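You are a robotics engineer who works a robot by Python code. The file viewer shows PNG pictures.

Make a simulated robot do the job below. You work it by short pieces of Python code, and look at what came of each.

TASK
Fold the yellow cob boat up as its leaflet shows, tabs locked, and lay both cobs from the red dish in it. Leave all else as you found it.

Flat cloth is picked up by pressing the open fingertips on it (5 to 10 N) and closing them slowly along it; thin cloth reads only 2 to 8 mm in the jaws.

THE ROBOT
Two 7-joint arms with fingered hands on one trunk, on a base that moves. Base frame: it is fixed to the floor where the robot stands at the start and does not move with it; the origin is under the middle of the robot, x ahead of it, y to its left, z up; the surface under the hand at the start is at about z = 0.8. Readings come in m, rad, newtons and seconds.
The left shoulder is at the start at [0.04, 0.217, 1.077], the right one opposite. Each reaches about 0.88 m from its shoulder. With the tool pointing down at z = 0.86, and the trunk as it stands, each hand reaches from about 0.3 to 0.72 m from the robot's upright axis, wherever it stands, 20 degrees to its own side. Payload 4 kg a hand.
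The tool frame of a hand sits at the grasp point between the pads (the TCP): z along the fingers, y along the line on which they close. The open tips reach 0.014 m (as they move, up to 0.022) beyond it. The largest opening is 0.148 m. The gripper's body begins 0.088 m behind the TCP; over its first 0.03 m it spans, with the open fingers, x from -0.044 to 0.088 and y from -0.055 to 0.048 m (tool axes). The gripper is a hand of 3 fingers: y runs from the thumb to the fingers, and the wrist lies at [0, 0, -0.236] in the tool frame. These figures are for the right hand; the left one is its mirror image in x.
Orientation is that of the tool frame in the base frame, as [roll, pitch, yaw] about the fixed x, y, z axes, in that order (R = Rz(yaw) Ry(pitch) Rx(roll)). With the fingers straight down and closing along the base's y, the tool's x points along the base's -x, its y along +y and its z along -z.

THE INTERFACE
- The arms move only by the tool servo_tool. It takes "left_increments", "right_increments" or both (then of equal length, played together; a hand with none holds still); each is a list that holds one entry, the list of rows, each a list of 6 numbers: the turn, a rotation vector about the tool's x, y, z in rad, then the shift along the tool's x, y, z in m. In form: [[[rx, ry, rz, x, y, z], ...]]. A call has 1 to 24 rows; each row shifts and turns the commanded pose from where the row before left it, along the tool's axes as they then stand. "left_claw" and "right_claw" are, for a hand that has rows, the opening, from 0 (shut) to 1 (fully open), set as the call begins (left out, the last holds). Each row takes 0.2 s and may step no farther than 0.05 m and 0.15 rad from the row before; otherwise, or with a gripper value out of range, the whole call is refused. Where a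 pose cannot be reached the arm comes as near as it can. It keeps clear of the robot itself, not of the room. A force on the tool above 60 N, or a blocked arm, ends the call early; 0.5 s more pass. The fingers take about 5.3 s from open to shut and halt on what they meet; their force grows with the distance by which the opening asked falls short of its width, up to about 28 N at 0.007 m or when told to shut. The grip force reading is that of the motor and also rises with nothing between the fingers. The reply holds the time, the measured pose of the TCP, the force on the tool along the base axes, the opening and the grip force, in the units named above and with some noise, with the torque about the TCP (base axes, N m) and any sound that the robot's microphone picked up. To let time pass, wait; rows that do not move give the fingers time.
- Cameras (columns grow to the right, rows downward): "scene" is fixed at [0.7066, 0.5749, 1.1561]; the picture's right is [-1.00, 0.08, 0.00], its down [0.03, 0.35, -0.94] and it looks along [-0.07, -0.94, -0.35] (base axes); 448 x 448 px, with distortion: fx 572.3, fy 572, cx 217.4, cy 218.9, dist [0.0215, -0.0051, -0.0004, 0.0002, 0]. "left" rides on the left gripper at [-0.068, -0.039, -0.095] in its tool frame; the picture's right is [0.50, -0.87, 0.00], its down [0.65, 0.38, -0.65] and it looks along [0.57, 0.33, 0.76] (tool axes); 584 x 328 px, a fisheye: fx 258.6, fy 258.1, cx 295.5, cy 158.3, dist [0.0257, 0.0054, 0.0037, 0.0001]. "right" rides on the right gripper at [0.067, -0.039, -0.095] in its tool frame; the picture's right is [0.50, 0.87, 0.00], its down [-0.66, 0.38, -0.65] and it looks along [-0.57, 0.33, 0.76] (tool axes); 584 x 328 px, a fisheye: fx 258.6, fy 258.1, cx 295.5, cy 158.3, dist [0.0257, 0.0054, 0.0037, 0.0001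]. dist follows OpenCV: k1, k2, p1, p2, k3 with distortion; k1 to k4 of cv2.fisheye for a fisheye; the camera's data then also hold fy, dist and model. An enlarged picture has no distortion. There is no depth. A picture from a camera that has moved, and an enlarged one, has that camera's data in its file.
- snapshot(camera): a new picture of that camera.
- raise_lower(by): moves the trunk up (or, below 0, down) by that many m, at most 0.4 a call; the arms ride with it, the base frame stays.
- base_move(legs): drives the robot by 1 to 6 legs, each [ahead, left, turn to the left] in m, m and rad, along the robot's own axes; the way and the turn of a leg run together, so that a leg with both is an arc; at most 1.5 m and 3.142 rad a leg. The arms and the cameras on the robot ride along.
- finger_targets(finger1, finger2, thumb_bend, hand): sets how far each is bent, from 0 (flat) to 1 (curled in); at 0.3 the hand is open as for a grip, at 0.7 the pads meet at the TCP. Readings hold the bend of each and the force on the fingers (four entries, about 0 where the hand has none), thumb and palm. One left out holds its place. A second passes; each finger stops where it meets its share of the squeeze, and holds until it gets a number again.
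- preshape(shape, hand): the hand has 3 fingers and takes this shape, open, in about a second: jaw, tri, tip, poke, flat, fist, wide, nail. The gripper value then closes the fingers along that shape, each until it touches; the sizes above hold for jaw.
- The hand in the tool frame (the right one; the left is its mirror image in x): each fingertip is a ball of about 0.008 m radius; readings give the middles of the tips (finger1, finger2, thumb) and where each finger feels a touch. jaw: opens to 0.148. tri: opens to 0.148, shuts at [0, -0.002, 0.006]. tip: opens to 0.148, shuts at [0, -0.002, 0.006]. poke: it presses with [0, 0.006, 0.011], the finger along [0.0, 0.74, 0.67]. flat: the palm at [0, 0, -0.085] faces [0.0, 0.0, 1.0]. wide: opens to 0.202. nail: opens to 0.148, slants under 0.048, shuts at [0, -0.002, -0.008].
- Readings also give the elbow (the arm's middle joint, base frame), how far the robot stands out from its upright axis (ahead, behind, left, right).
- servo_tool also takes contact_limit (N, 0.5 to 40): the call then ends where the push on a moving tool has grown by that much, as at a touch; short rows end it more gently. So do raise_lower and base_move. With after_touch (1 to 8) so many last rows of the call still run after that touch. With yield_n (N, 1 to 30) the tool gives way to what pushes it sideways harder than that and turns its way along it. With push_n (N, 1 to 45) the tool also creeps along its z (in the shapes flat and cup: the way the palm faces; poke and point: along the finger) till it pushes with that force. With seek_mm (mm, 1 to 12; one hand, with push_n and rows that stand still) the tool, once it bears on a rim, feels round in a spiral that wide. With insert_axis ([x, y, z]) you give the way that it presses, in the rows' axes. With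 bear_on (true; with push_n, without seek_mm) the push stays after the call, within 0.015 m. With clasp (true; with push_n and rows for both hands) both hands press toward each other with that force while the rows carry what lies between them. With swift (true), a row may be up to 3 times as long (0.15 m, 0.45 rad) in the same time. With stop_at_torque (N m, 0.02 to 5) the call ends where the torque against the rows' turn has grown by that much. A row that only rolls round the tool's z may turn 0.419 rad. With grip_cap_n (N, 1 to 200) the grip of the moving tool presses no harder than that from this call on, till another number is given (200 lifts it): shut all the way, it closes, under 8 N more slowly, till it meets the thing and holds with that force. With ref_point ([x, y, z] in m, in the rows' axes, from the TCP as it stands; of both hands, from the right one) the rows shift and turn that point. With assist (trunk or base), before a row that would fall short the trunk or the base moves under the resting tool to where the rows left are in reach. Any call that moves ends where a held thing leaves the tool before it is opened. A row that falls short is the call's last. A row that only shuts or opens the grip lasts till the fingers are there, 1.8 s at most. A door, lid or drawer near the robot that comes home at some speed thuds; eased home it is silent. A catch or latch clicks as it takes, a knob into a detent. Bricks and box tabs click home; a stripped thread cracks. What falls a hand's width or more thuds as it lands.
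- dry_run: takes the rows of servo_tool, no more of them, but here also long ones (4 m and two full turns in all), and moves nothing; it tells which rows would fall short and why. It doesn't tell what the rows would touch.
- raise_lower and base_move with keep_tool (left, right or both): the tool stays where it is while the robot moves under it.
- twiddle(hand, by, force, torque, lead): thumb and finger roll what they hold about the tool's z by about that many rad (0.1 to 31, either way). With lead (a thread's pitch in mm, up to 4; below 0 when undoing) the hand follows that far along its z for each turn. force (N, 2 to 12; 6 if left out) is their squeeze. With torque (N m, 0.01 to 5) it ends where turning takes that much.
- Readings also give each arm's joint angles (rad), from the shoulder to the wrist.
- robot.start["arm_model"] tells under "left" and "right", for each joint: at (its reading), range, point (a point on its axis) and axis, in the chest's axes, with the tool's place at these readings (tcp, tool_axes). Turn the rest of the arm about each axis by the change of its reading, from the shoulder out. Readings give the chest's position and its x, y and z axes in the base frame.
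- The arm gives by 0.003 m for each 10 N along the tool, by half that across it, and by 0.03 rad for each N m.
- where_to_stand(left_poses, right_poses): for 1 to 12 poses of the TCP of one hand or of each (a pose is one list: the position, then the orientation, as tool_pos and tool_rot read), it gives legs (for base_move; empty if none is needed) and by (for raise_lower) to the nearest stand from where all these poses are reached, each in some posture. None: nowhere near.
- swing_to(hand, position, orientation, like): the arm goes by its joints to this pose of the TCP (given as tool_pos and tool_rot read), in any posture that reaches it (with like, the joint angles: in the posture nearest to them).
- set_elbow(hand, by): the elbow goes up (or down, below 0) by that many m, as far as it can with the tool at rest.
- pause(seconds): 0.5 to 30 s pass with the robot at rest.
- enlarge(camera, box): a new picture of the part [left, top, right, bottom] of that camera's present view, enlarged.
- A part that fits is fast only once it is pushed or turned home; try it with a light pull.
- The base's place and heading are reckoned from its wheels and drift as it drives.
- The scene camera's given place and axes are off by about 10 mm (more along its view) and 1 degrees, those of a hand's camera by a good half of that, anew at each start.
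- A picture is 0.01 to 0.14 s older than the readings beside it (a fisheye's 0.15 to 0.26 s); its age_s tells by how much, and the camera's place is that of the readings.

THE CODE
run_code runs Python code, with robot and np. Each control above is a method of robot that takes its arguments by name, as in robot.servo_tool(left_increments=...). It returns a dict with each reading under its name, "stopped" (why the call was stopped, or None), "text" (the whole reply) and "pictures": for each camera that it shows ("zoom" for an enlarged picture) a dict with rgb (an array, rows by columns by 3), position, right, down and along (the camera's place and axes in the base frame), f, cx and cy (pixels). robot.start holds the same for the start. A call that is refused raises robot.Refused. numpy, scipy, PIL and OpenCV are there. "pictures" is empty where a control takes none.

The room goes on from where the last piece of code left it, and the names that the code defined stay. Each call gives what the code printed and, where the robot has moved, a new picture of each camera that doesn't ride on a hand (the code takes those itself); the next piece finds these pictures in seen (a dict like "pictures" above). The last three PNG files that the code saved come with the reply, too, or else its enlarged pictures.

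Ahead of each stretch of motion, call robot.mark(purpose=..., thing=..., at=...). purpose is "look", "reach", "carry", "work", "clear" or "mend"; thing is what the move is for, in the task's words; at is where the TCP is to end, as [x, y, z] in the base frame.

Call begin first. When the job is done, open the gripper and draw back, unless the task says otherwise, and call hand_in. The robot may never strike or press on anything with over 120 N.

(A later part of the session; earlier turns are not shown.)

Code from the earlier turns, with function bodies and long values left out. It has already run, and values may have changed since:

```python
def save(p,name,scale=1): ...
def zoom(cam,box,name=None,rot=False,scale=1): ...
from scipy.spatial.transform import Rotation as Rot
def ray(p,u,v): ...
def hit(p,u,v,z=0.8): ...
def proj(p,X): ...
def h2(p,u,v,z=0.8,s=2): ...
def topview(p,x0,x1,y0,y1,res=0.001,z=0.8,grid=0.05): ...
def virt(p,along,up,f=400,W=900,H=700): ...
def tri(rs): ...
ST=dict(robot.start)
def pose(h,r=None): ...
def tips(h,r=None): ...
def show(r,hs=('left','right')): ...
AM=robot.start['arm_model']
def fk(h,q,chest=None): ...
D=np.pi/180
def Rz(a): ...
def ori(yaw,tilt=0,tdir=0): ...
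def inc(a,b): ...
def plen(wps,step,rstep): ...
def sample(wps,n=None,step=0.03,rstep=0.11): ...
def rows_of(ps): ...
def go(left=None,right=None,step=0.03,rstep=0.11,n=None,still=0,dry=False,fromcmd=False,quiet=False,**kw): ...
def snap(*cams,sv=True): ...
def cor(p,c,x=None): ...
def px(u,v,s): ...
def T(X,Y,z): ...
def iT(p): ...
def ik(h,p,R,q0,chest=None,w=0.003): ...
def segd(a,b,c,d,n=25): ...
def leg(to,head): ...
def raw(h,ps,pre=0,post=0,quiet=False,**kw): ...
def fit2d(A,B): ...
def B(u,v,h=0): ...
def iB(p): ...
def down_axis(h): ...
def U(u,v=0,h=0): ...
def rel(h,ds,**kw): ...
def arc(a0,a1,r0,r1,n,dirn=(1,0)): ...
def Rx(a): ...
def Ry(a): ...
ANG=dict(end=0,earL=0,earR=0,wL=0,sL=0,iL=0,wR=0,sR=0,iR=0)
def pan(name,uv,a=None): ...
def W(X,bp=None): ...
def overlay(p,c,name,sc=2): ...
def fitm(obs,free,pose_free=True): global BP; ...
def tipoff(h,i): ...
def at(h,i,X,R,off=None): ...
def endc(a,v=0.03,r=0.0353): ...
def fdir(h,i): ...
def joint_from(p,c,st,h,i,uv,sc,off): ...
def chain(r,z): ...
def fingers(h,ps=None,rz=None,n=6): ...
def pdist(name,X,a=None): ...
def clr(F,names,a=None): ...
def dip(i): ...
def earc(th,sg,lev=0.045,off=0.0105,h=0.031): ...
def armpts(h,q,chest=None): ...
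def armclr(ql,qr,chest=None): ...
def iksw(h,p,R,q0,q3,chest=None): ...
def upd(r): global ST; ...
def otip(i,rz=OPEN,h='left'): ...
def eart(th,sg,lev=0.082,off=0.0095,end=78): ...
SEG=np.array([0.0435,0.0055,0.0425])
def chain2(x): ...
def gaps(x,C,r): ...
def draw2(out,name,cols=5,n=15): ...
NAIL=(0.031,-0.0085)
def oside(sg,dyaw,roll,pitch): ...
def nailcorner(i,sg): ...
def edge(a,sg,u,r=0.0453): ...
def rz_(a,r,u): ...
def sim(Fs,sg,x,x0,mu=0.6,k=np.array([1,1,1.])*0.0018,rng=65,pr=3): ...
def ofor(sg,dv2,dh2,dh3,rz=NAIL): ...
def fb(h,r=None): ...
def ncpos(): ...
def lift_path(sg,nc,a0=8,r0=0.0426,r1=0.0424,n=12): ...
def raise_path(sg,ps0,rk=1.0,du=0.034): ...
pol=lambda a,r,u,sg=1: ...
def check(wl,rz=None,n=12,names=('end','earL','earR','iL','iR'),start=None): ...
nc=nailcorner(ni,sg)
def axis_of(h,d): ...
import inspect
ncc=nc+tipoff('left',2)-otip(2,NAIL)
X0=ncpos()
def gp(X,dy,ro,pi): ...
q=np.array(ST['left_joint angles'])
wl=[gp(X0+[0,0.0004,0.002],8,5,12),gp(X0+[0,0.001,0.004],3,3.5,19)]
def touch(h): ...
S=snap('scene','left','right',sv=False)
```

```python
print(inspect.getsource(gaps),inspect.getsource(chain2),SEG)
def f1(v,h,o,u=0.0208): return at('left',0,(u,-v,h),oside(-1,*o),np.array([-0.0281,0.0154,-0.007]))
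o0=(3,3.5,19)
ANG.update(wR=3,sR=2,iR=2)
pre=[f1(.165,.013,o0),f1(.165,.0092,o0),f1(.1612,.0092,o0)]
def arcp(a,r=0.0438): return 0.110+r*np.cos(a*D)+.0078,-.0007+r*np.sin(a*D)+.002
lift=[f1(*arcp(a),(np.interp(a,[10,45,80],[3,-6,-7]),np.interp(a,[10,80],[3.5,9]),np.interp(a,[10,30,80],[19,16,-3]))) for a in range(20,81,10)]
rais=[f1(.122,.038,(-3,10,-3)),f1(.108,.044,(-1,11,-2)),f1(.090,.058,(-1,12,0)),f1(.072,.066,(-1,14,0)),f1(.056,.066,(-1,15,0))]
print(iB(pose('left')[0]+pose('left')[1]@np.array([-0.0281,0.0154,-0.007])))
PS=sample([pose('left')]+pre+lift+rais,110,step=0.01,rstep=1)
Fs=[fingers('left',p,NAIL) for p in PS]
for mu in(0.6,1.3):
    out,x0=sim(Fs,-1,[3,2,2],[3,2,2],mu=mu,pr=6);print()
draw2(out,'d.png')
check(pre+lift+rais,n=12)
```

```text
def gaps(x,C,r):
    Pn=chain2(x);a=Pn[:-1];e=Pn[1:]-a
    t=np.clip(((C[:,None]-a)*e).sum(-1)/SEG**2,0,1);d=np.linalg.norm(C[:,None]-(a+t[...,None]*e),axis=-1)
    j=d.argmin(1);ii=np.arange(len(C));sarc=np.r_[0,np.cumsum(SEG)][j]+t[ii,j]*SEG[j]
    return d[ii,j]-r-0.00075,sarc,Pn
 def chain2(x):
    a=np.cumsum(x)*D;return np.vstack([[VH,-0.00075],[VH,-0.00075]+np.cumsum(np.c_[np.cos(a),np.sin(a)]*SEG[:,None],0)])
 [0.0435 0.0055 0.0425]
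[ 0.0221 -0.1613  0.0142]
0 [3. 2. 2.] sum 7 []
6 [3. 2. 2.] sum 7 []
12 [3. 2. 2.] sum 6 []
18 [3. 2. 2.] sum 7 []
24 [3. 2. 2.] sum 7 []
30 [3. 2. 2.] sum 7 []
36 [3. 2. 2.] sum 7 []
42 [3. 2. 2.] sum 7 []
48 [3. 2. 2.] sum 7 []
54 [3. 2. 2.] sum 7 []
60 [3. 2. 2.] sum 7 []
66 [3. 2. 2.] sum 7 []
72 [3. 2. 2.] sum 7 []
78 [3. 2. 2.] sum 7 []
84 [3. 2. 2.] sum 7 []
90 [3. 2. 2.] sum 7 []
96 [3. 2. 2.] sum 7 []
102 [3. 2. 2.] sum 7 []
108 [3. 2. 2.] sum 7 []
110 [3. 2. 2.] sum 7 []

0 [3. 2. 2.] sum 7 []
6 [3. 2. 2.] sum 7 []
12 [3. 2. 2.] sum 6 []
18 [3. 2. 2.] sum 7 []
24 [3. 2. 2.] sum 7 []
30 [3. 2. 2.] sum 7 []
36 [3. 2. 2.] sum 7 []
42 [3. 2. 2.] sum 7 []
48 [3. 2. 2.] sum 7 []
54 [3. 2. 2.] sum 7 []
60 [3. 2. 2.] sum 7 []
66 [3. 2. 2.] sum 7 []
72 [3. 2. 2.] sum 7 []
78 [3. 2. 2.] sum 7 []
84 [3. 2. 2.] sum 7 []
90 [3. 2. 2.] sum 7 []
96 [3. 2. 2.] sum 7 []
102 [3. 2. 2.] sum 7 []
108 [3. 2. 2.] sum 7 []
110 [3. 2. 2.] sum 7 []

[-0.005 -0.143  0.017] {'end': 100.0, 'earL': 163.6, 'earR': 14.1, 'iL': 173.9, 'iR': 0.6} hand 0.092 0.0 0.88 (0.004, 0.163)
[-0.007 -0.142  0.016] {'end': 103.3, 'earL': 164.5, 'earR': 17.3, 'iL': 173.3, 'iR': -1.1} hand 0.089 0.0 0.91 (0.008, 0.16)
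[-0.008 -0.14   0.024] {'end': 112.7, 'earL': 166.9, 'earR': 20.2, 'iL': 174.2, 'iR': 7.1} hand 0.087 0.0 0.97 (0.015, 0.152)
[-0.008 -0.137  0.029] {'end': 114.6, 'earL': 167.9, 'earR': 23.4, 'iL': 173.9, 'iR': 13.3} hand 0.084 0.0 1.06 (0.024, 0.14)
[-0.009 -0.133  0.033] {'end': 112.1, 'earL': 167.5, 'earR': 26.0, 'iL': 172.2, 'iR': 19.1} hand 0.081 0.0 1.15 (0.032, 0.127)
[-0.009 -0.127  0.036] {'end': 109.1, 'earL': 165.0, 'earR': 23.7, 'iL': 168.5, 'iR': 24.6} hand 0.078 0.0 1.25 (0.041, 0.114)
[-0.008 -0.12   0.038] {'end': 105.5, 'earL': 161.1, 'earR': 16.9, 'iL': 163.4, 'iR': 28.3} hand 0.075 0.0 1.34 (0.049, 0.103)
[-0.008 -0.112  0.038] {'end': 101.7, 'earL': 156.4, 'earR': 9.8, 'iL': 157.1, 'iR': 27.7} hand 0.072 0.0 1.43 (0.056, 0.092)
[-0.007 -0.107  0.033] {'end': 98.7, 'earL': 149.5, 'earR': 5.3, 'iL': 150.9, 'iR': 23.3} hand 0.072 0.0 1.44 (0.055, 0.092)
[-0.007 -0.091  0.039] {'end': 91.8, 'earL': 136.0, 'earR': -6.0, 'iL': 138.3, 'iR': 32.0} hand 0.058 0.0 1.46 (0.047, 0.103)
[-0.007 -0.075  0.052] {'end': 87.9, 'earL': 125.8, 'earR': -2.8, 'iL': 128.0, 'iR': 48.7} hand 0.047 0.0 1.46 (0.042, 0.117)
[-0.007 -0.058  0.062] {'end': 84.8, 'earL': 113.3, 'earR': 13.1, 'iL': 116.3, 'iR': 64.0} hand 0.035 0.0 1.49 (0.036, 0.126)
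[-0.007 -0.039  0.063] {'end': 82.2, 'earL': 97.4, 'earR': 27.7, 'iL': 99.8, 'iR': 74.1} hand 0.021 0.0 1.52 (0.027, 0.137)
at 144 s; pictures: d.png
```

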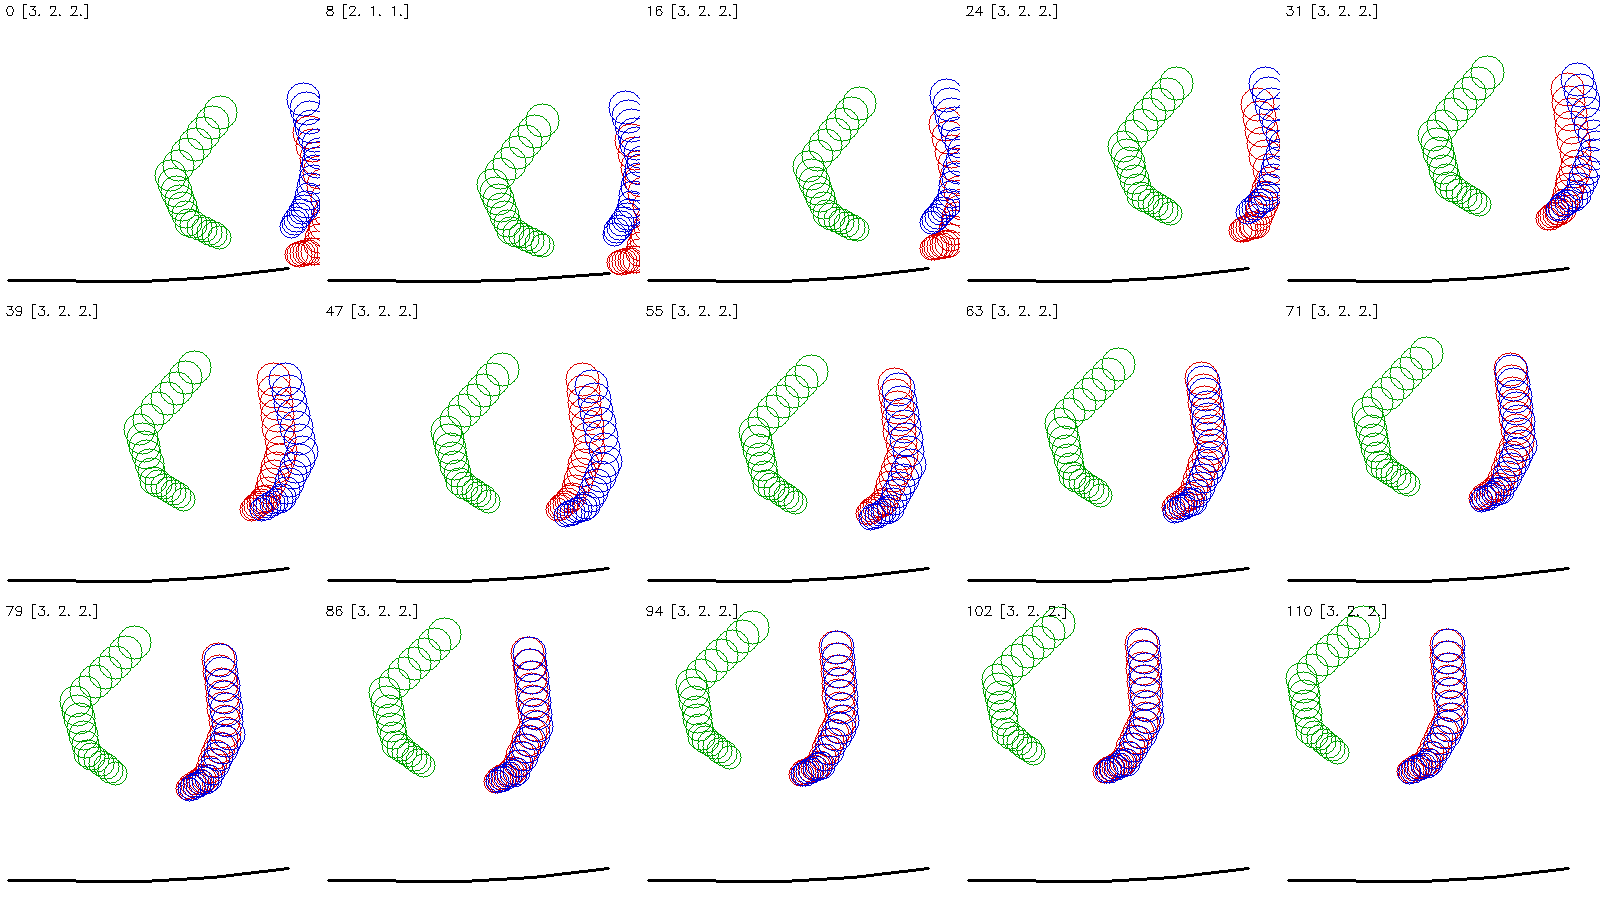

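```python
pre=[f1(.1655,.0135,o0),f1(.166,.0082,o0),f1(.1655,.0082,o0),f1(.1615,.0084,o0)]
robot.mark(purpose='mend',thing='right side wall of the yellow cob boat',at=[float(x) for x in pre[-1][0]])
r=raw('left',[pose('left')]+pre)
print(iB(tips('left')).round(4),fb('left'),fb('right'),touch('left'))
S=snap('scene',sv=False);overlay(S['scene'],'scene','o.png');Z3=zoom('right',[0,60,110,200],'z3.png')
```

```text
t 145.0 stopped: None
left pos [0.582, -0.0029, 0.8123] rot [-2.87, -0.204, 2.112] F [0.0, 0.7, 0.1] w 0.0477 gf 0.0 ff [0.1, 0.0, 0.0, 0.0, 0.0, 0.0] bend [0.61, 0.61, 0.5]
  tips(tool) [[-0.0268, 0.0161, -0.0075], [0.0266, 0.0145, -0.0077], [0.0, -0.0311, -0.0077]] elbow [0.4713, 0.1924, 1.0859] q [1.623, 0.38, -1.892, 0.864, -1.728, 1.957, -2.309]
  * right_still pressing with 23
  * right_touch [[0.042, 0.0195, 0.0152], None, [0.0047, -0.0498, 0.0137]]
  * left joints allow a turn about the tool's z of [0.698, -5.411]
Traceback (most recent call last):
  File "code73", line 4, in <module>
    print(iB(tips('left')).round(4),fb('left'),fb('right'),touch('left'))
                                                           ~~~~~^^^^^^^^
  File "code71", line 2, in touch
    p,R=pose(h);return [None if t is None else iB(p+R@np.array(t)).round(4) for t in ST[h+'_touch']]
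                                                                                     ~~^^^^^^^^^^^^
KeyError: 'left_touch'
at 145 s; pictures: scene
```

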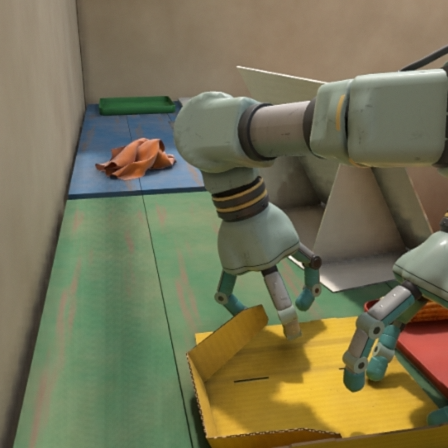

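```python
def touch(h):
    p,R=pose(h);return [None if t is None else iB(p+R@np.array(t)).round(4) for t in ST.get(h+'_touch',[])]
print(iB(tips('left')).round(4),fb('left'),fb('right'),touch('left'))
S=snap('scene','left',sv=False);overlay(S['scene'],'scene','o.png');Z3=zoom('right',[0,60,110,200],'z3.png');Z1=zoom('left',[170,80,310,190]);overlay(Z1,'left','z1.png',1.5)
```

```text
[[ 0.0214 -0.1616  0.0085]
 [-0.002  -0.115   0.0199]
 [-0.0297 -0.1594  0.0265]] [0.0738 0.6961 0.1   ] [-0.8258  1.6965 22.9   ] []
snap 41
at 145 s; pictures: o.png, z3.png, z1.png
```

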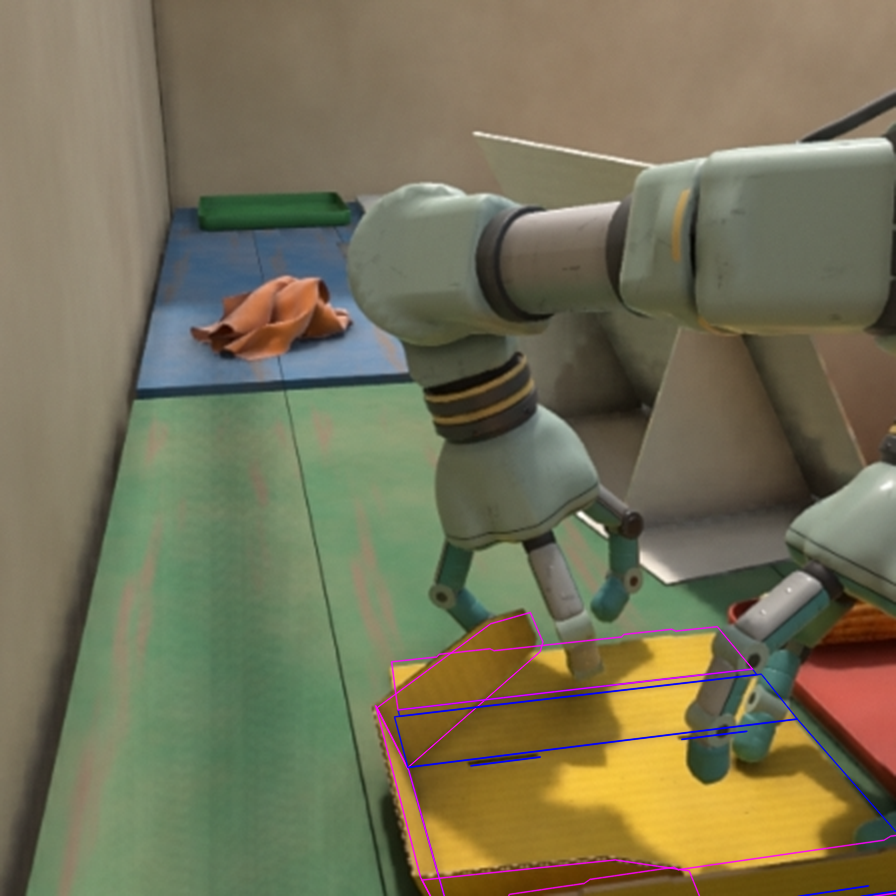

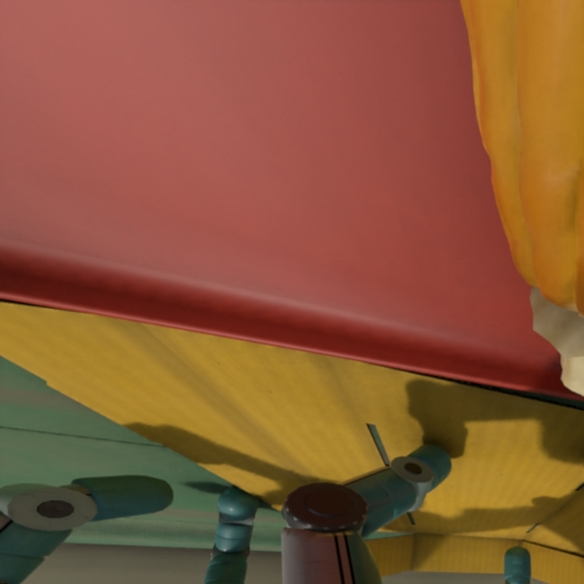

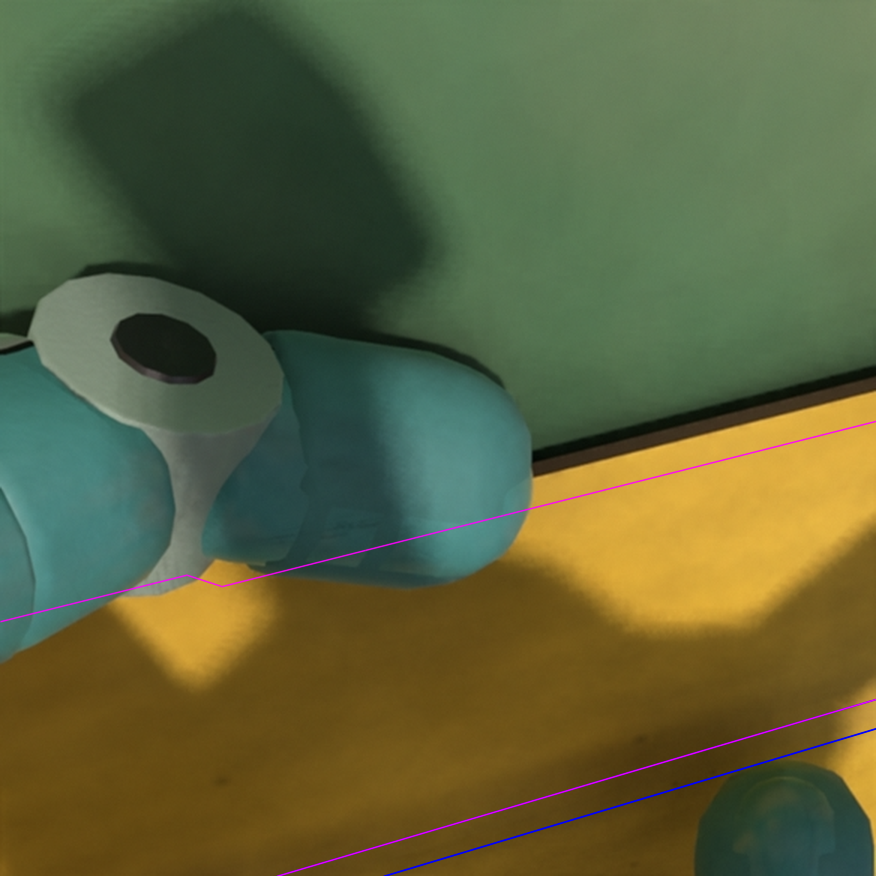

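```python
r=rel('left',[(0,0.001,-0.0005),(0,0.001,0),(0,0,0)],push_n=4,insert_axis=axis_of('left',U(0,1,0)),bear_on=True)
print(iB(tips('left')).round(4),fb('left'),fb('right'),touch('left'))
Z1=zoom('left',[170,80,310,190]);overlay(Z1,'left','z1.png',1.5)
```

```text
t 146.2 stopped: None
left pos [0.5823, 0.0013, 0.8122] rot [-2.87, -0.202, 2.11] F [0.3, -3.3, 0.4] w 0.0482 gf 0.1 ff [3.2, 0.1, 0.0, 0.0, 0.0, 0.0] bend [0.6, 0.61, 0.5]
  tips(tool) [[-0.0294, 0.015, -0.0069], [0.0266, 0.0145, -0.0077], [0.0, -0.0311, -0.0077]] elbow [0.4661, 0.1951, 1.084] q [1.625, 0.393, -1.892, 0.878, -1.728, 1.951, -2.307]
  * left_still pressing with 4
  * left_touch [[-0.0231, 0.0172, 0.0011], None, None]
  * right_still pressing with 23
  * right_touch [[0.043, 0.0192, 0.014], None, [0.0053, -0.0498, 0.0136]]
  * left joints allow a turn about the tool's z of [0.698, -5.411]
[[ 0.0221 -0.1603  0.0077]
 [-0.0012 -0.1108  0.0198]
 [-0.029  -0.1551  0.0264]] [-0.0494 -3.3132  0.4   ] [-0.9931  2.0159 23.5   ] [array([ 0.0187, -0.1532,  0.0008]), None, None]
at 146 s; pictures: scene, z1.png
```

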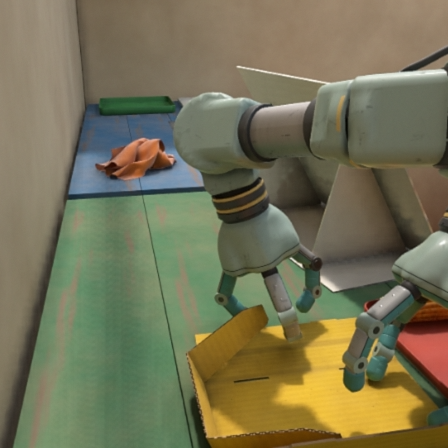

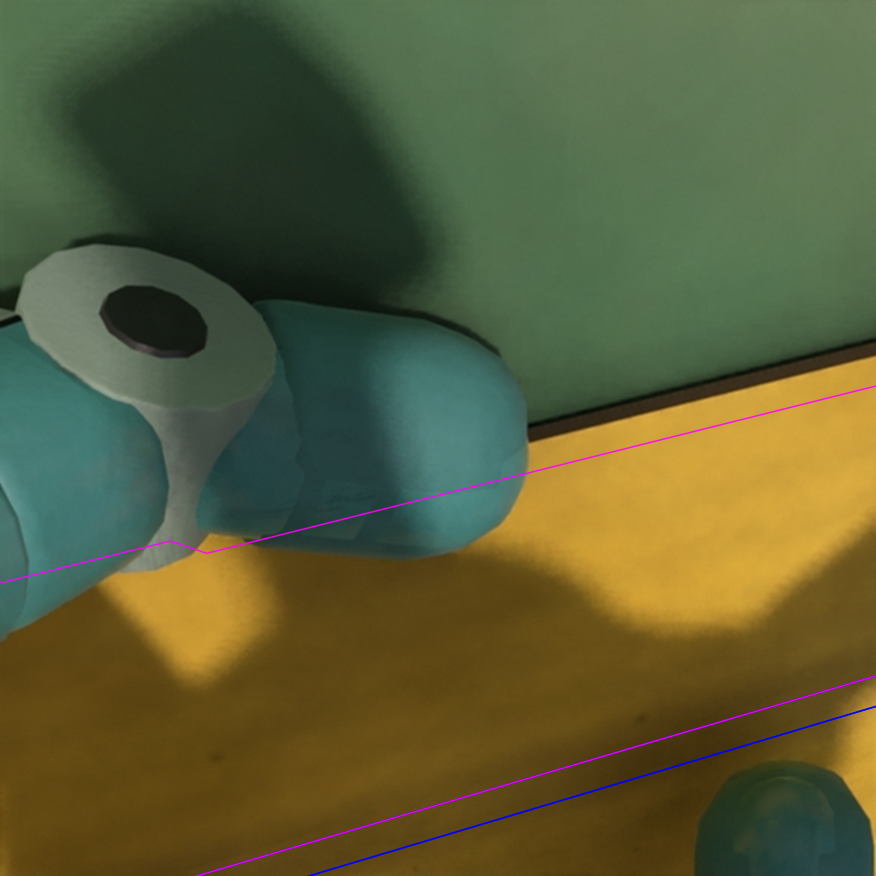

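```python
r=rel('left',[(0,-0.0055,0),(0,-0.0005,-0.0019),(0,0.002,0),(0,0.005,0)])
print(iB(tips('left')).round(4),fb('left'),fb('right'),touch('left'))
Z1=zoom('left',[170,80,310,190]);overlay(Z1,'left','z1.png',1.5)
```

```text
t 147.6 stopped: None
left pos [0.5837, 0.0005, 0.8107] rot [-2.87, -0.201, 2.107] F [1.2, -5.2, 0.7] w 0.048 gf 0.1 ff [4.8, 0.0, 0.0, 0.0, 0.0, 0.1] bend [0.6, 0.61, 0.5]
  tips(tool) [[-0.0301, 0.0152, -0.0075], [0.0266, 0.0145, -0.0077], [0.0, -0.0311, -0.0077]] elbow [0.4711, 0.1975, 1.0859] q [1.623, 0.396, -1.89, 0.888, -1.728, 1.944, -2.3]
  * left_touch [[-0.0244, 0.0169, 0.001], None, None]
  * right_still pressing with 23
  * right_touch [[0.0424, 0.0202, 0.015], None, [0.0049, -0.0506, 0.0147]]
  * left joints allow a turn about the tool's z of [0.698, -5.411]
[[ 0.024  -0.1619  0.0066]
 [ 0.0002 -0.1118  0.0183]
 [-0.0278 -0.156   0.0249]] [ 0.6453 -5.2975  0.7   ] [-1.2974  1.0425 23.4   ] [array([ 0.0203, -0.1555, -0.0008]), None, None]
at 148 s; pictures: scene, z1.png
```

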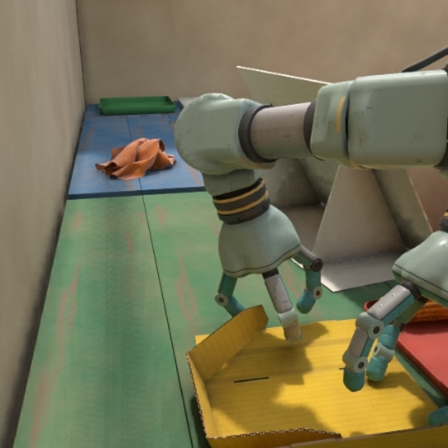

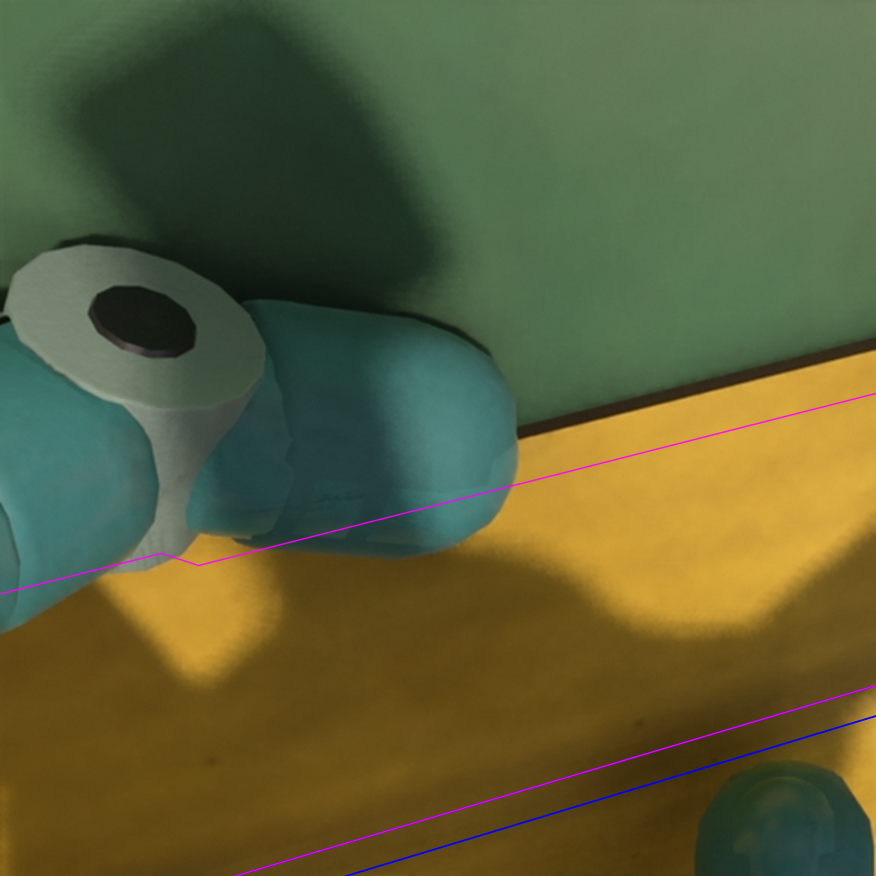

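```python
p0,R0=pose('left')
def dl(a): return U(0,(0.0453-0.0046)*(1-np.cos(a*D))+0.0005*min(1,a/10),(0.0453-0.0032)*np.sin(a*D))
ps=[(p0+dl(a),R0) for a in (0,8,17,27,37,47,57,66,74,80)]
check(ps[1:],n=6)
robot.mark(purpose='work',thing='right inner flap of the yellow cob boat',at=[float(x) for x in ps[-1][0]])
r=raw('left',ps)
print(iB(tips('left')).round(4),fb('left'),fb('right'),touch('left'))
S=snap('scene','left')
```

```text
[-0.004 -0.142  0.009] {'end': 96.0, 'earL': 161.0, 'earR': 13.0, 'iL': 171.3, 'iR': -3.5} hand 0.091 0.0 0.88 (0.004, 0.166)
[-0.004 -0.14   0.019] {'end': 99.2, 'earL': 160.7, 'earR': 14.0, 'iL': 171.2, 'iR': 0.6} hand 0.092 0.0 0.89 (0.008, 0.166)
[-0.004 -0.137  0.028] {'end': 102.1, 'earL': 159.1, 'earR': 14.1, 'iL': 170.0, 'iR': 9.0} hand 0.092 0.0 0.91 (0.014, 0.167)
[-0.004 -0.132  0.036] {'end': 104.5, 'earL': 155.5, 'earR': 16.3, 'iL': 167.1, 'iR': 17.5} hand 0.092 0.0 0.94 (0.021, 0.17)
[-0.004 -0.125  0.043] {'end': 106.8, 'earL': 150.5, 'earR': 20.9, 'iL': 162.6, 'iR': 25.1} hand 0.092 0.0 0.97 (0.029, 0.173)
[-0.004 -0.117  0.048] {'end': 104.5, 'earL': 144.2, 'earR': 18.5, 'iL': 156.7, 'iR': 31.1} hand 0.085 0.0 1.0 (0.037, 0.177)
[-0.004 -0.107  0.051] {'end': 98.1, 'earL': 136.5, 'earR': 9.5, 'iL': 149.1, 'iR': 35.1} hand 0.077 0.0 1.03 (0.045, 0.182)
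t 149.9 stopped: None
left pos [0.5799, 0.0367, 0.8526] rot [-2.872, -0.203, 2.114] F [0.2, -0.2, 0.3] w 0.0475 gf 0.0 ff [0.0, 0.0, 0.0, 0.1, 0.0, 0.0] bend [0.61, 0.61, 0.5]
  tips(tool) [[-0.0274, 0.016, -0.0085], [0.0266, 0.0145, -0.0077], [0.0, -0.0311, -0.0077]] elbow [0.4718, 0.2388, 1.1154] q [1.716, 0.508, -1.906, 1.037, -1.731, 1.995, -2.286]
  * right_still pressing with 23
  * right_touch [[0.043, 0.0194, 0.0151], None, [0.0055, -0.0502, 0.014]]
  * left joints allow a turn about the tool's z of [0.698, -5.411]
[[ 0.024  -0.1226  0.0497]
 [ 0.0001 -0.0754  0.0602]
 [-0.0277 -0.1198  0.0668]] [ 0.1778 -0.22    0.3   ] [-0.428   1.6543 22.7   ] []
snap 42
at 150 s; pictures: scene, scene.png, left.png
```

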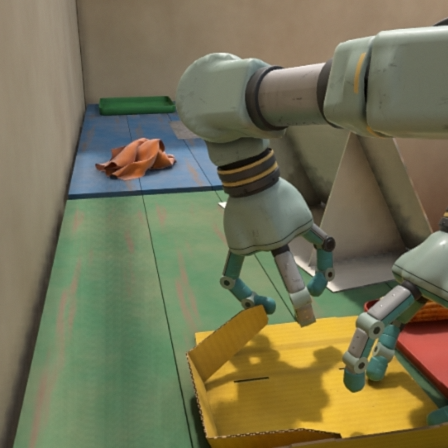

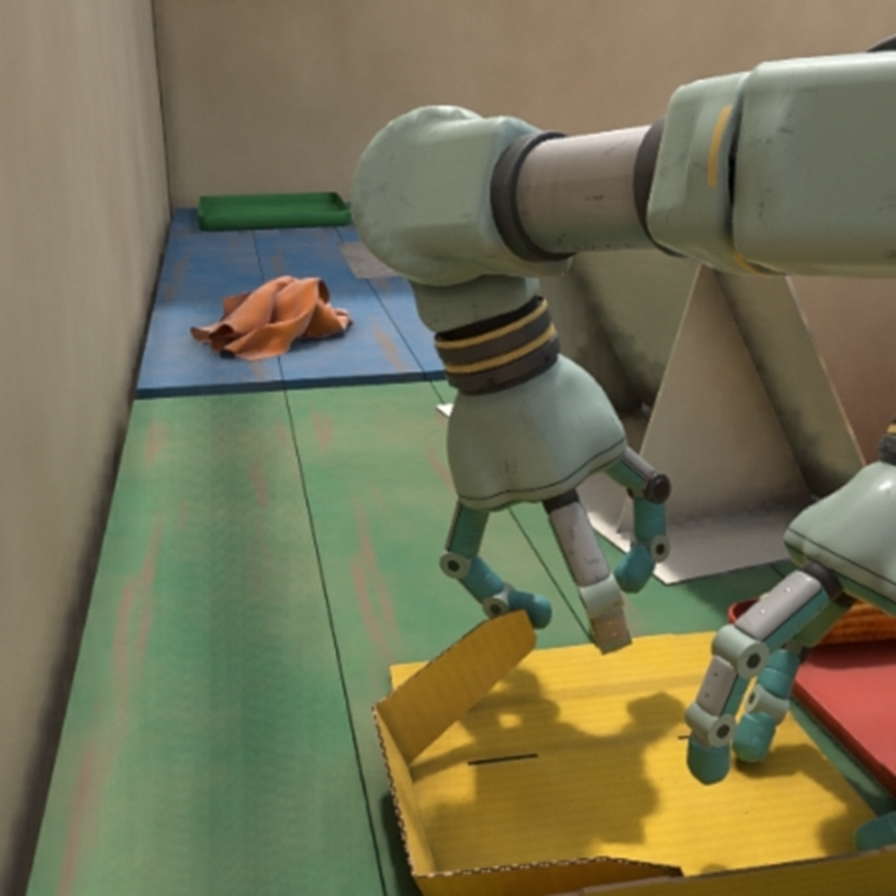

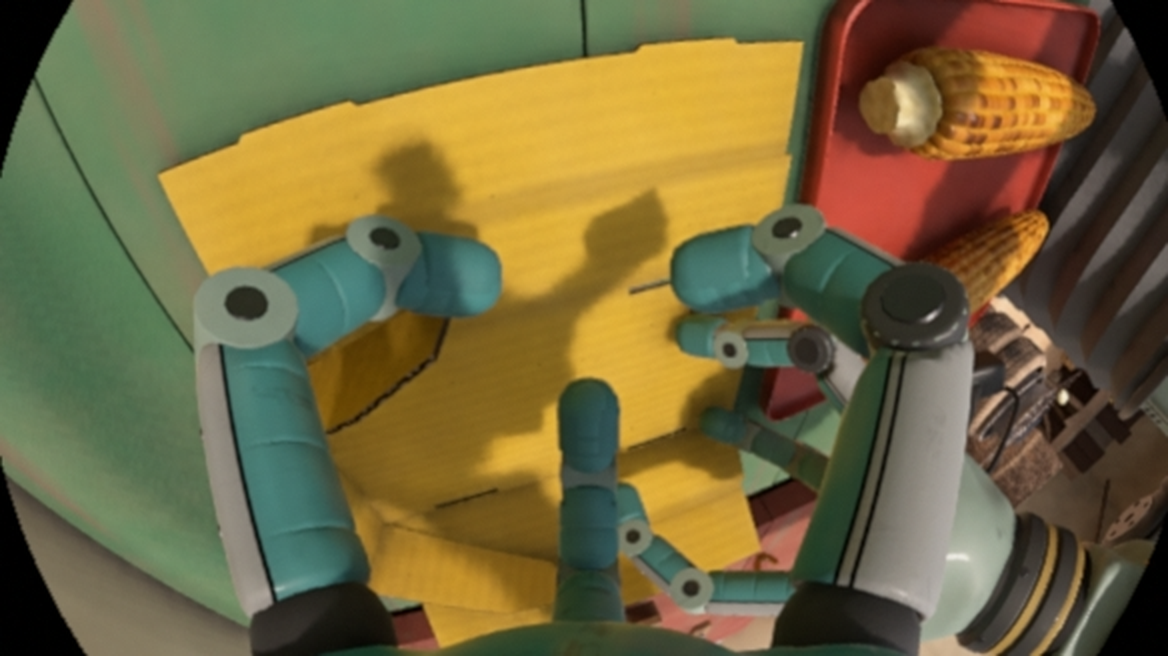

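```python
Za=zoom('scene',[180,290,270,380],'za.png',scale=2);Zb=zoom('scene',[300,290,390,380],'zb.png',scale=2)
ANG.update(wR=0,sR=0,iR=0)
overlay(Za,'scene','za.png');overlay(Zb,'scene','zb.png');overlay(S['left'],'left','zc.png')
```

```text
at 150 s; pictures: za.png, zb.png, zc.png
```

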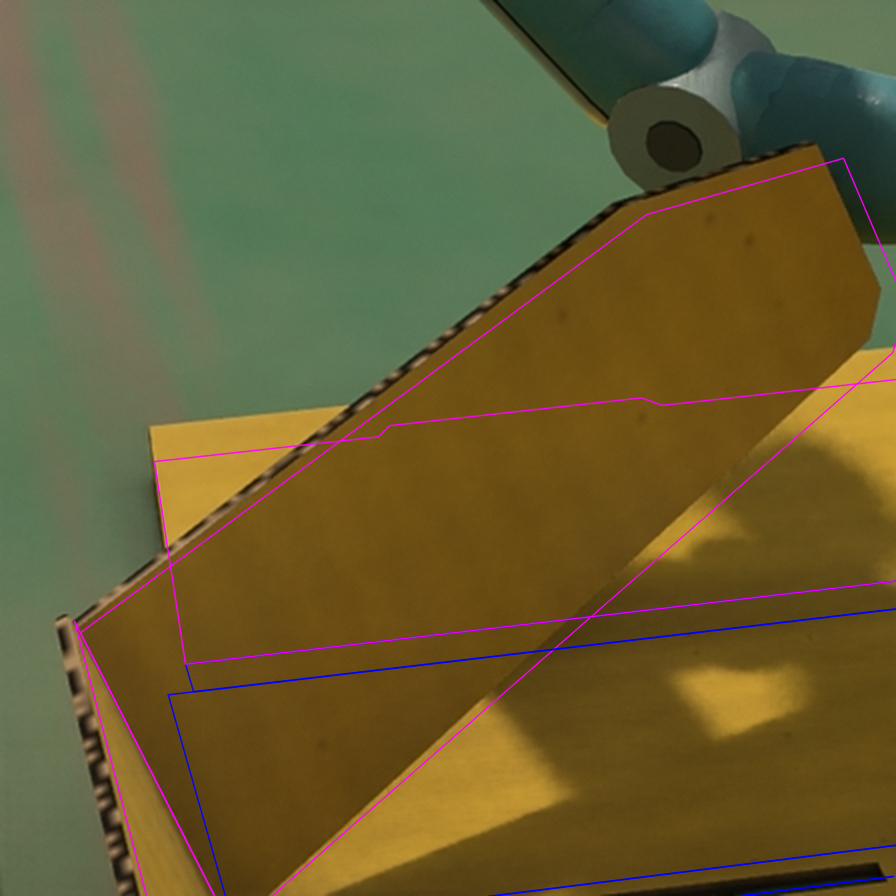

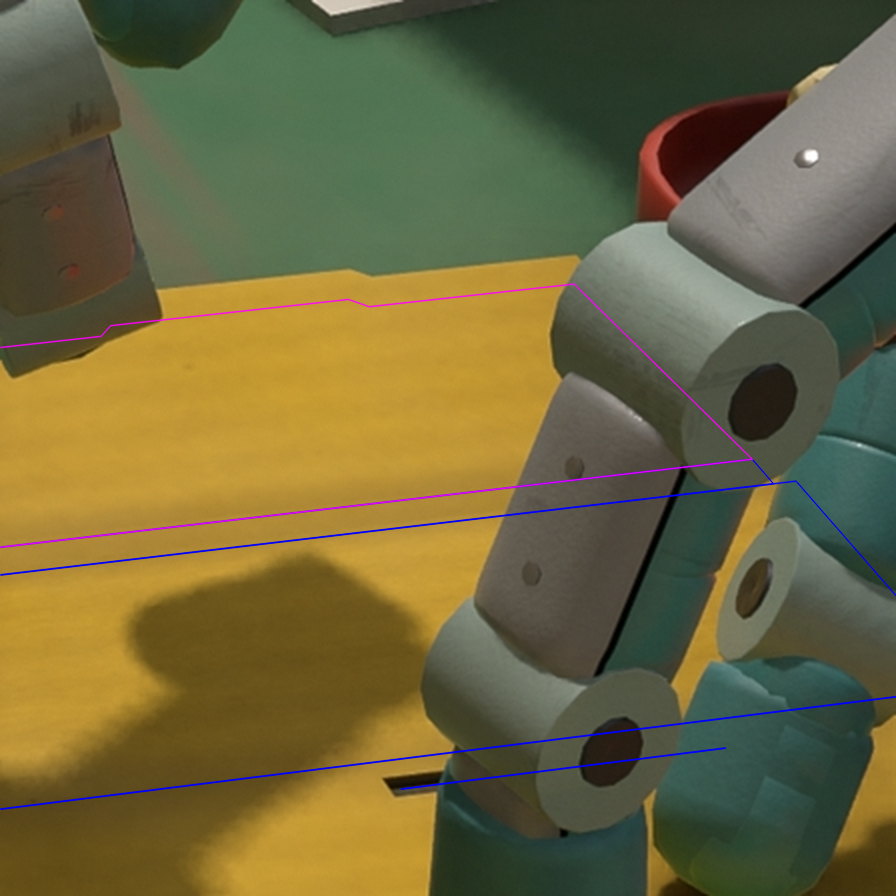

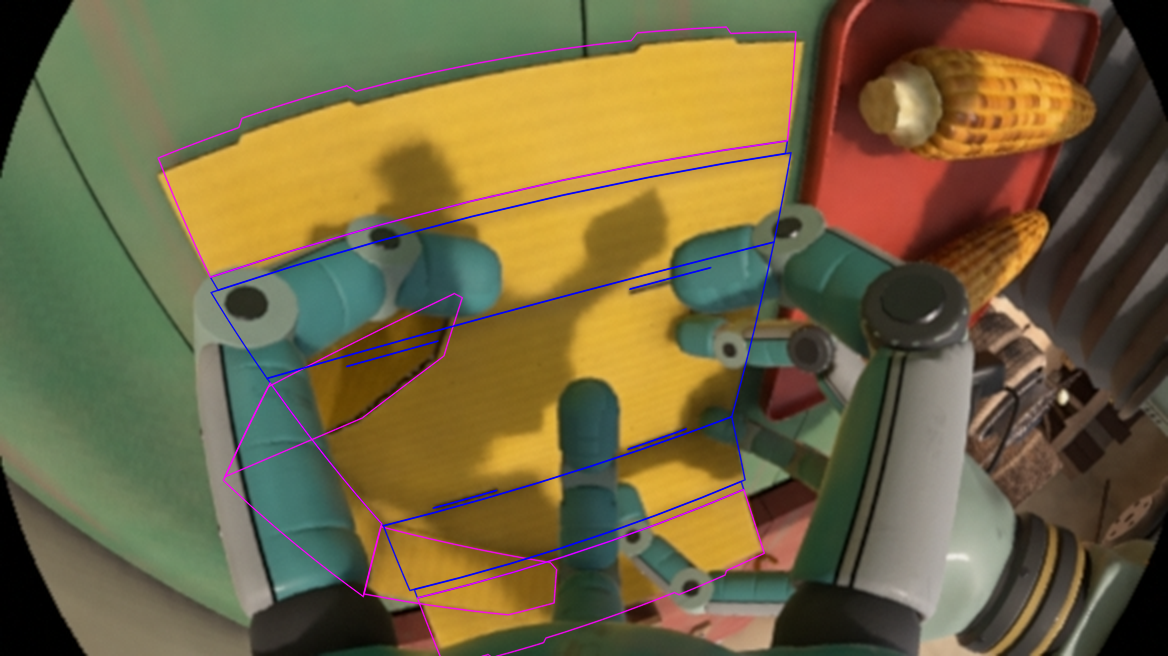

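```python
ANG.update(wR=2.5,sR=0,iR=0,end=67.5,earR=61)
pH,RH=pose('right');tH=iB(tips('right'));print(tH)
def hold(X,dy,dt=0):
    R=Rz(dy*D)@RH; a=R@(tipoff('right',0)-tipoff('right',2));a/=np.linalg.norm(a);R=Rot.from_rotvec(-a*dt*D).as_matrix()@R
    return at('right',0,X,R)
def camp(h,ps): return iB(ps[0]+ps[1]@np.array([.067*(1 if h=='right' else -1),-.039,-.095]))
qr0=np.array(ST['right_joint angles']);ql0=np.array(ST['left_joint angles'])
JW=(0.031,0.006)
Ls={'hook':at('left',0,(.03,-.168,.009),oside(-1,0,5,0),otip(0,JW)),'r0':at('left',1,(.04,-.135,.06),oside(-1,0,10,0),otip(1,JW)),'r1':at('left',1,(.04,-.08,.065),oside(-1,0,30,0),otip(1,JW)),'r2':at('left',1,(.04,-.05,.06),oside(-1,0,38,0),otip(1,JW)),'r3':at('left',1,(.06,-.06,.06),oside(-1,0,45,5),otip(1,JW))}
print('cam now',camp('right',pose('right')))
for X,dy in[(tH[0],0),((-.09,.095,.008),0),((-.09,.095,.008),15),((-.09,.095,.008),30)]:
    H=hold(X,dy);qr,e=iksw('right',*H,qr0,qr0[2]);F=fingers('right',H)
    print(np.round(X,3),dy,F[:,18].round(3).tolist(),'cam',camp('right',H).round(3),'wrist',iB(H[0]-H[1][:,2]*.236).round(3),round(e,4))
    for k,L in Ls.items():
        res=[]
        for q3 in(-1.9,-2.3,-2.55):
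            ql,e=iksw('left',*L,ql0,q3);res.append((round(float(e),3),float(ql[3].round(2)),iB(fk('left',ql)[2][3]).round(2).tolist(),armclr(ql,qr)))
        print('   ',k,res)
```

```text
[[-0.0823  0.0448  0.0114]
 [-0.0139  0.0213  0.0461]
 [-0.0618 -0.0332  0.0108]]
cam now [-0.1666 -0.0202  0.0707]
[-0.082  0.045  0.011] 0 [[-0.083, 0.044, 0.011], [-0.014, 0.022, 0.046], [-0.062, -0.033, 0.011]] cam [-0.167 -0.02   0.071] wrist [-0.17  -0.021  0.232] 0.0
    hook [(0.0, 1.24, [-0.09, 0.09, 0.31], (0.032, 0.096)), (0.0, 1.24, [-0.11, 0.06, 0.36], (0.044, 0.096)), (0.0, 1.24, [-0.13, 0.04, 0.39], (0.051, 0.096))]
    r0 [(0.0, 0.87, [-0.11, 0.03, 0.32], (-0.0, 0.119)), (0.0, 0.87, [-0.13, 0.02, 0.36], (0.018, 0.118)), (0.0, 0.87, [-0.14, -0.0, 0.37], (0.027, 0.116))]
    r1 [(0.0, 0.74, [-0.12, 0.0, 0.29], (-0.034, 0.108)), (0.0, 0.74, [-0.13, -0.01, 0.32], (-0.017, 0.105)), (0.0, 0.74, [-0.14, -0.02, 0.34], (-0.007, 0.102))]
    r2 [(0.0, 0.76, [-0.12, 0.01, 0.28], (-0.042, 0.111)), (0.0, 0.76, [-0.13, -0.01, 0.31], (-0.028, 0.107)), (0.0, 0.76, [-0.14, -0.02, 0.32], (-0.019, 0.103))]
    r3 [(0.018, 0.3, [-0.16, -0.05, 0.25], (-0.085, 0.109)), (0.017, 0.19, [-0.17, -0.07, 0.24], (-0.09, 0.099)), (0.017, 0.19, [-0.17, -0.07, 0.24], (-0.09, 0.095))]
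[-0.09   0.095  0.008] 0 [[-0.09, 0.095, 0.008], [-0.022, 0.072, 0.043], [-0.07, 0.017, 0.007]] cam [-0.174  0.03   0.067] wrist [-0.178  0.029  0.228] 0.0177
    hook [(0.0, 1.24, [-0.09, 0.09, 0.31], (0.012, 0.096)), (0.0, 1.24, [-0.11, 0.06, 0.36], (0.03, 0.096)), (0.0, 1.24, [-0.13, 0.04, 0.39], (0.041, 0.096))]
    r0 [(0.0, 0.87, [-0.11, 0.03, 0.32], (-0.011, 0.119)), (0.0, 0.87, [-0.13, 0.02, 0.36], (0.01, 0.118)), (0.0, 0.87, [-0.14, -0.0, 0.37], (0.021, 0.116))]
    r1 [(0.0, 0.74, [-0.12, 0.0, 0.29], (-0.038, 0.108)), (0.0, 0.74, [-0.13, -0.01, 0.32], (-0.019, 0.105)), (0.0, 0.74, [-0.14, -0.02, 0.34], (-0.007, 0.102))]
    r2 [(0.0, 0.76, [-0.12, 0.01, 0.28], (-0.048, 0.111)), (0.0, 0.76, [-0.13, -0.01, 0.31], (-0.029, 0.107)), (0.0, 0.76, [-0.14, -0.02, 0.32], (-0.019, 0.103))]
    r3 [(0.018, 0.3, [-0.16, -0.05, 0.25], (-0.074, 0.109)), (0.017, 0.19, [-0.17, -0.07, 0.24], (-0.076, 0.099)), (0.017, 0.19, [-0.17, -0.07, 0.24], (-0.077, 0.095))]
[-0.09   0.095  0.008] 15 [[-0.09, 0.094, 0.008], [-0.018, 0.091, 0.043], [-0.05, 0.025, 0.007]] cam [-0.155  0.01   0.067] wrist [-0.158  0.008  0.228] 0.0121
    hook [(0.0, 1.24, [-0.09, 0.09, 0.31], (0.021, 0.096)), (0.0, 1.24, [-0.11, 0.06, 0.36], (0.037, 0.096)), (0.0, 1.24, [-0.13, 0.04, 0.39], (0.048, 0.096))]
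    r0 [(0.0, 0.87, [-0.11, 0.03, 0.32], (-0.006, 0.119)), (0.0, 0.87, [-0.13, 0.02, 0.36], (0.017, 0.118)), (0.0, 0.87, [-0.14, -0.0, 0.37], (0.028, 0.116))]
    r1 [(0.0, 0.74, [-0.12, 0.0, 0.29], (-0.037, 0.108)), (0.0, 0.74, [-0.13, -0.01, 0.32], (-0.015, 0.105)), (0.0, 0.74, [-0.14, -0.02, 0.34], (-0.003, 0.102))]
    r2 [(0.0, 0.76, [-0.12, 0.01, 0.28], (-0.048, 0.111)), (0.0, 0.76, [-0.13, -0.01, 0.31], (-0.027, 0.107)), (0.0, 0.76, [-0.14, -0.02, 0.32], (-0.015, 0.103))]
    r3 [(0.018, 0.3, [-0.16, -0.05, 0.25], (-0.082, 0.109)), (0.017, 0.19, [-0.17, -0.07, 0.24], (-0.081, 0.099)), (0.017, 0.19, [-0.17, -0.07, 0.24], (-0.081, 0.095))]
[-0.09   0.095  0.008] 30 [[-0.09, 0.094, 0.008], [-0.02, 0.109, 0.043], [-0.033, 0.038, 0.007]] cam [-0.13  -0.003  0.067] wrist [-0.133 -0.006  0.228] 0.0146
    hook [(0.0, 1.24, [-0.09, 0.09, 0.31], (0.024, 0.096)), (0.0, 1.24, [-0.11, 0.06, 0.36], (0.043, 0.096)), (0.0, 1.24, [-0.13, 0.04, 0.39], (0.055, 0.096))]
    r0 [(0.0, 0.87, [-0.11, 0.03, 0.32], (0.001, 0.119)), (0.0, 0.87, [-0.13, 0.02, 0.36], (0.023, 0.118)), (0.0, 0.87, [-0.14, -0.0, 0.37], (0.035, 0.116))]
    r1 [(0.0, 0.74, [-0.12, 0.0, 0.29], (-0.034, 0.108)), (0.0, 0.74, [-0.13, -0.01, 0.32], (-0.011, 0.105)), (0.0, 0.74, [-0.14, -0.02, 0.34], (0.002, 0.102))]
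    r2 [(0.0, 0.76, [-0.12, 0.01, 0.28], (-0.045, 0.111)), (0.0, 0.76, [-0.13, -0.01, 0.31], (-0.024, 0.107)), (0.0, 0.76, [-0.14, -0.02, 0.32], (-0.012, 0.103))]
    r3 [(0.018, 0.3, [-0.16, -0.05, 0.25], (-0.084, 0.109)), (0.017, 0.19, [-0.17, -0.07, 0.24], (-0.085, 0.099)), (0.017, 0.19, [-0.17, -0.07, 0.24], (-0.086, 0.095))]
at 150 s; pictures: none, as the robot has not moved
```

```python
ni=0;nc=nailcorner(0,-1);Rn1=oside(-1,-8,7,4);un=0.022
def n1(v,h): return at('left',0,(un,-v,h),Rn1,nc)
wl=[n1(.158,.012),n1(.163,.0005)]
print(fingers('left',wl[-1],NAIL)[:,18].round(4));check(wl,NAIL,n=4)
robot.mark(purpose='mend',thing='right inner flap of the yellow cob boat',at=[float(x) for x in n1(.1525,0)[0]])
go(left=wl,step=0.015,rstep=0.08,quiet=True)
print(iB(pose('left')[0]+pose('left')[1]@nc),fb('left'))
dv=-0.1525-iB(pose('left')[0]+pose('left')[1]@nc)[1]
r=rel('left',[(0,0,-0.001),(0,0,0),(0,dv/4,0),(0,dv/4,0),(0,dv/4,0),(0,dv/4,0)],push_n=3,insert_axis=down_axis('left'))
print(iB(pose('left')[0]+pose('left')[1]@nc),iB(tips('left')).round(4),fb('left'),fb('right'),touch('left'))
Z1=zoom('left',[170,80,310,190]);overlay(Z1,'left','z1.png',1.5)
```

```text
[[ 0.0251 -0.1682  0.0077]
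 [-0.0075 -0.1262  0.0152]
 [-0.028  -0.1756  0.0105]]
[-0.004 -0.105  0.051] {'end': 96.8, 'earL': 134.2, 'earR': 4.2, 'iL': 146.7, 'iR': 39.4} hand 0.075 0.0 1.04 (0.047, 0.183)
[-0.004 -0.118  0.041] {'end': 102.8, 'earL': 146.9, 'earR': 13.7, 'iL': 156.6, 'iR': 30.1} hand 0.083 0.0 1.09 (0.042, 0.16)
[-0.004 -0.131  0.03 ] {'end': 108.8, 'earL': 160.7, 'earR': 23.7, 'iL': 167.2, 'iR': 20.8} hand 0.084 0.0 1.13 (0.035, 0.137)
[-0.004 -0.144  0.02 ] {'end': 115.7, 'earL': 175.2, 'earR': 24.6, 'iL': 178.9, 'iR': 11.8} hand 0.085 0.0 1.16 (0.026, 0.114)
[-0.004 -0.156  0.003] {'end': 118.5, 'earL': 185.9, 'earR': 26.7, 'iL': 188.5, 'iR': 4.5} hand 0.088 0.0 1.15 (0.012, 0.102)
[ 0.022  -0.1643 -0.0002] [0.0527 0.4972 0.1   ]
t 153.3 stopped: None
left pos [0.5845, -0.0045, 0.8037] rot [3.123, -0.133, 2.334] F [0.7, -3.7, 4.9] w 0.047 gf 0.0 ff [6.5, 0.0, 0.0, 0.1, 0.0, 0.1] bend [0.62, 0.61, 0.5]
  tips(tool) [[-0.0273, 0.0139, -0.0076], [0.0266, 0.0145, -0.0077], [0.0, -0.0311, -0.0077]] elbow [0.4732, 0.21, 1.0961] q [1.658, 0.436, -1.888, 1.189, -1.908, 1.772, -1.747]
  * left_touch [[-0.026, 0.0099, -0.0015], None, None]
  * right_still pressing with 23
  * right_touch [[0.0423, 0.0201, 0.0148], None, [0.0048, -0.0501, 0.0135]]
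  * left joints allow a turn about the tool's z of [1.222, -5.061]
[ 0.0226 -0.154   0.0004] [[ 0.0246 -0.1604  0.0067]
 [-0.0076 -0.1178  0.0139]
 [-0.0276 -0.1664  0.0096]] [ 0.3062 -3.7532  4.9   ] [-0.8153  1.7959 23.6   ] [array([ 0.0202, -0.1611,  0.0007]), None, None]
at 153 s; pictures: scene, z1.png
```

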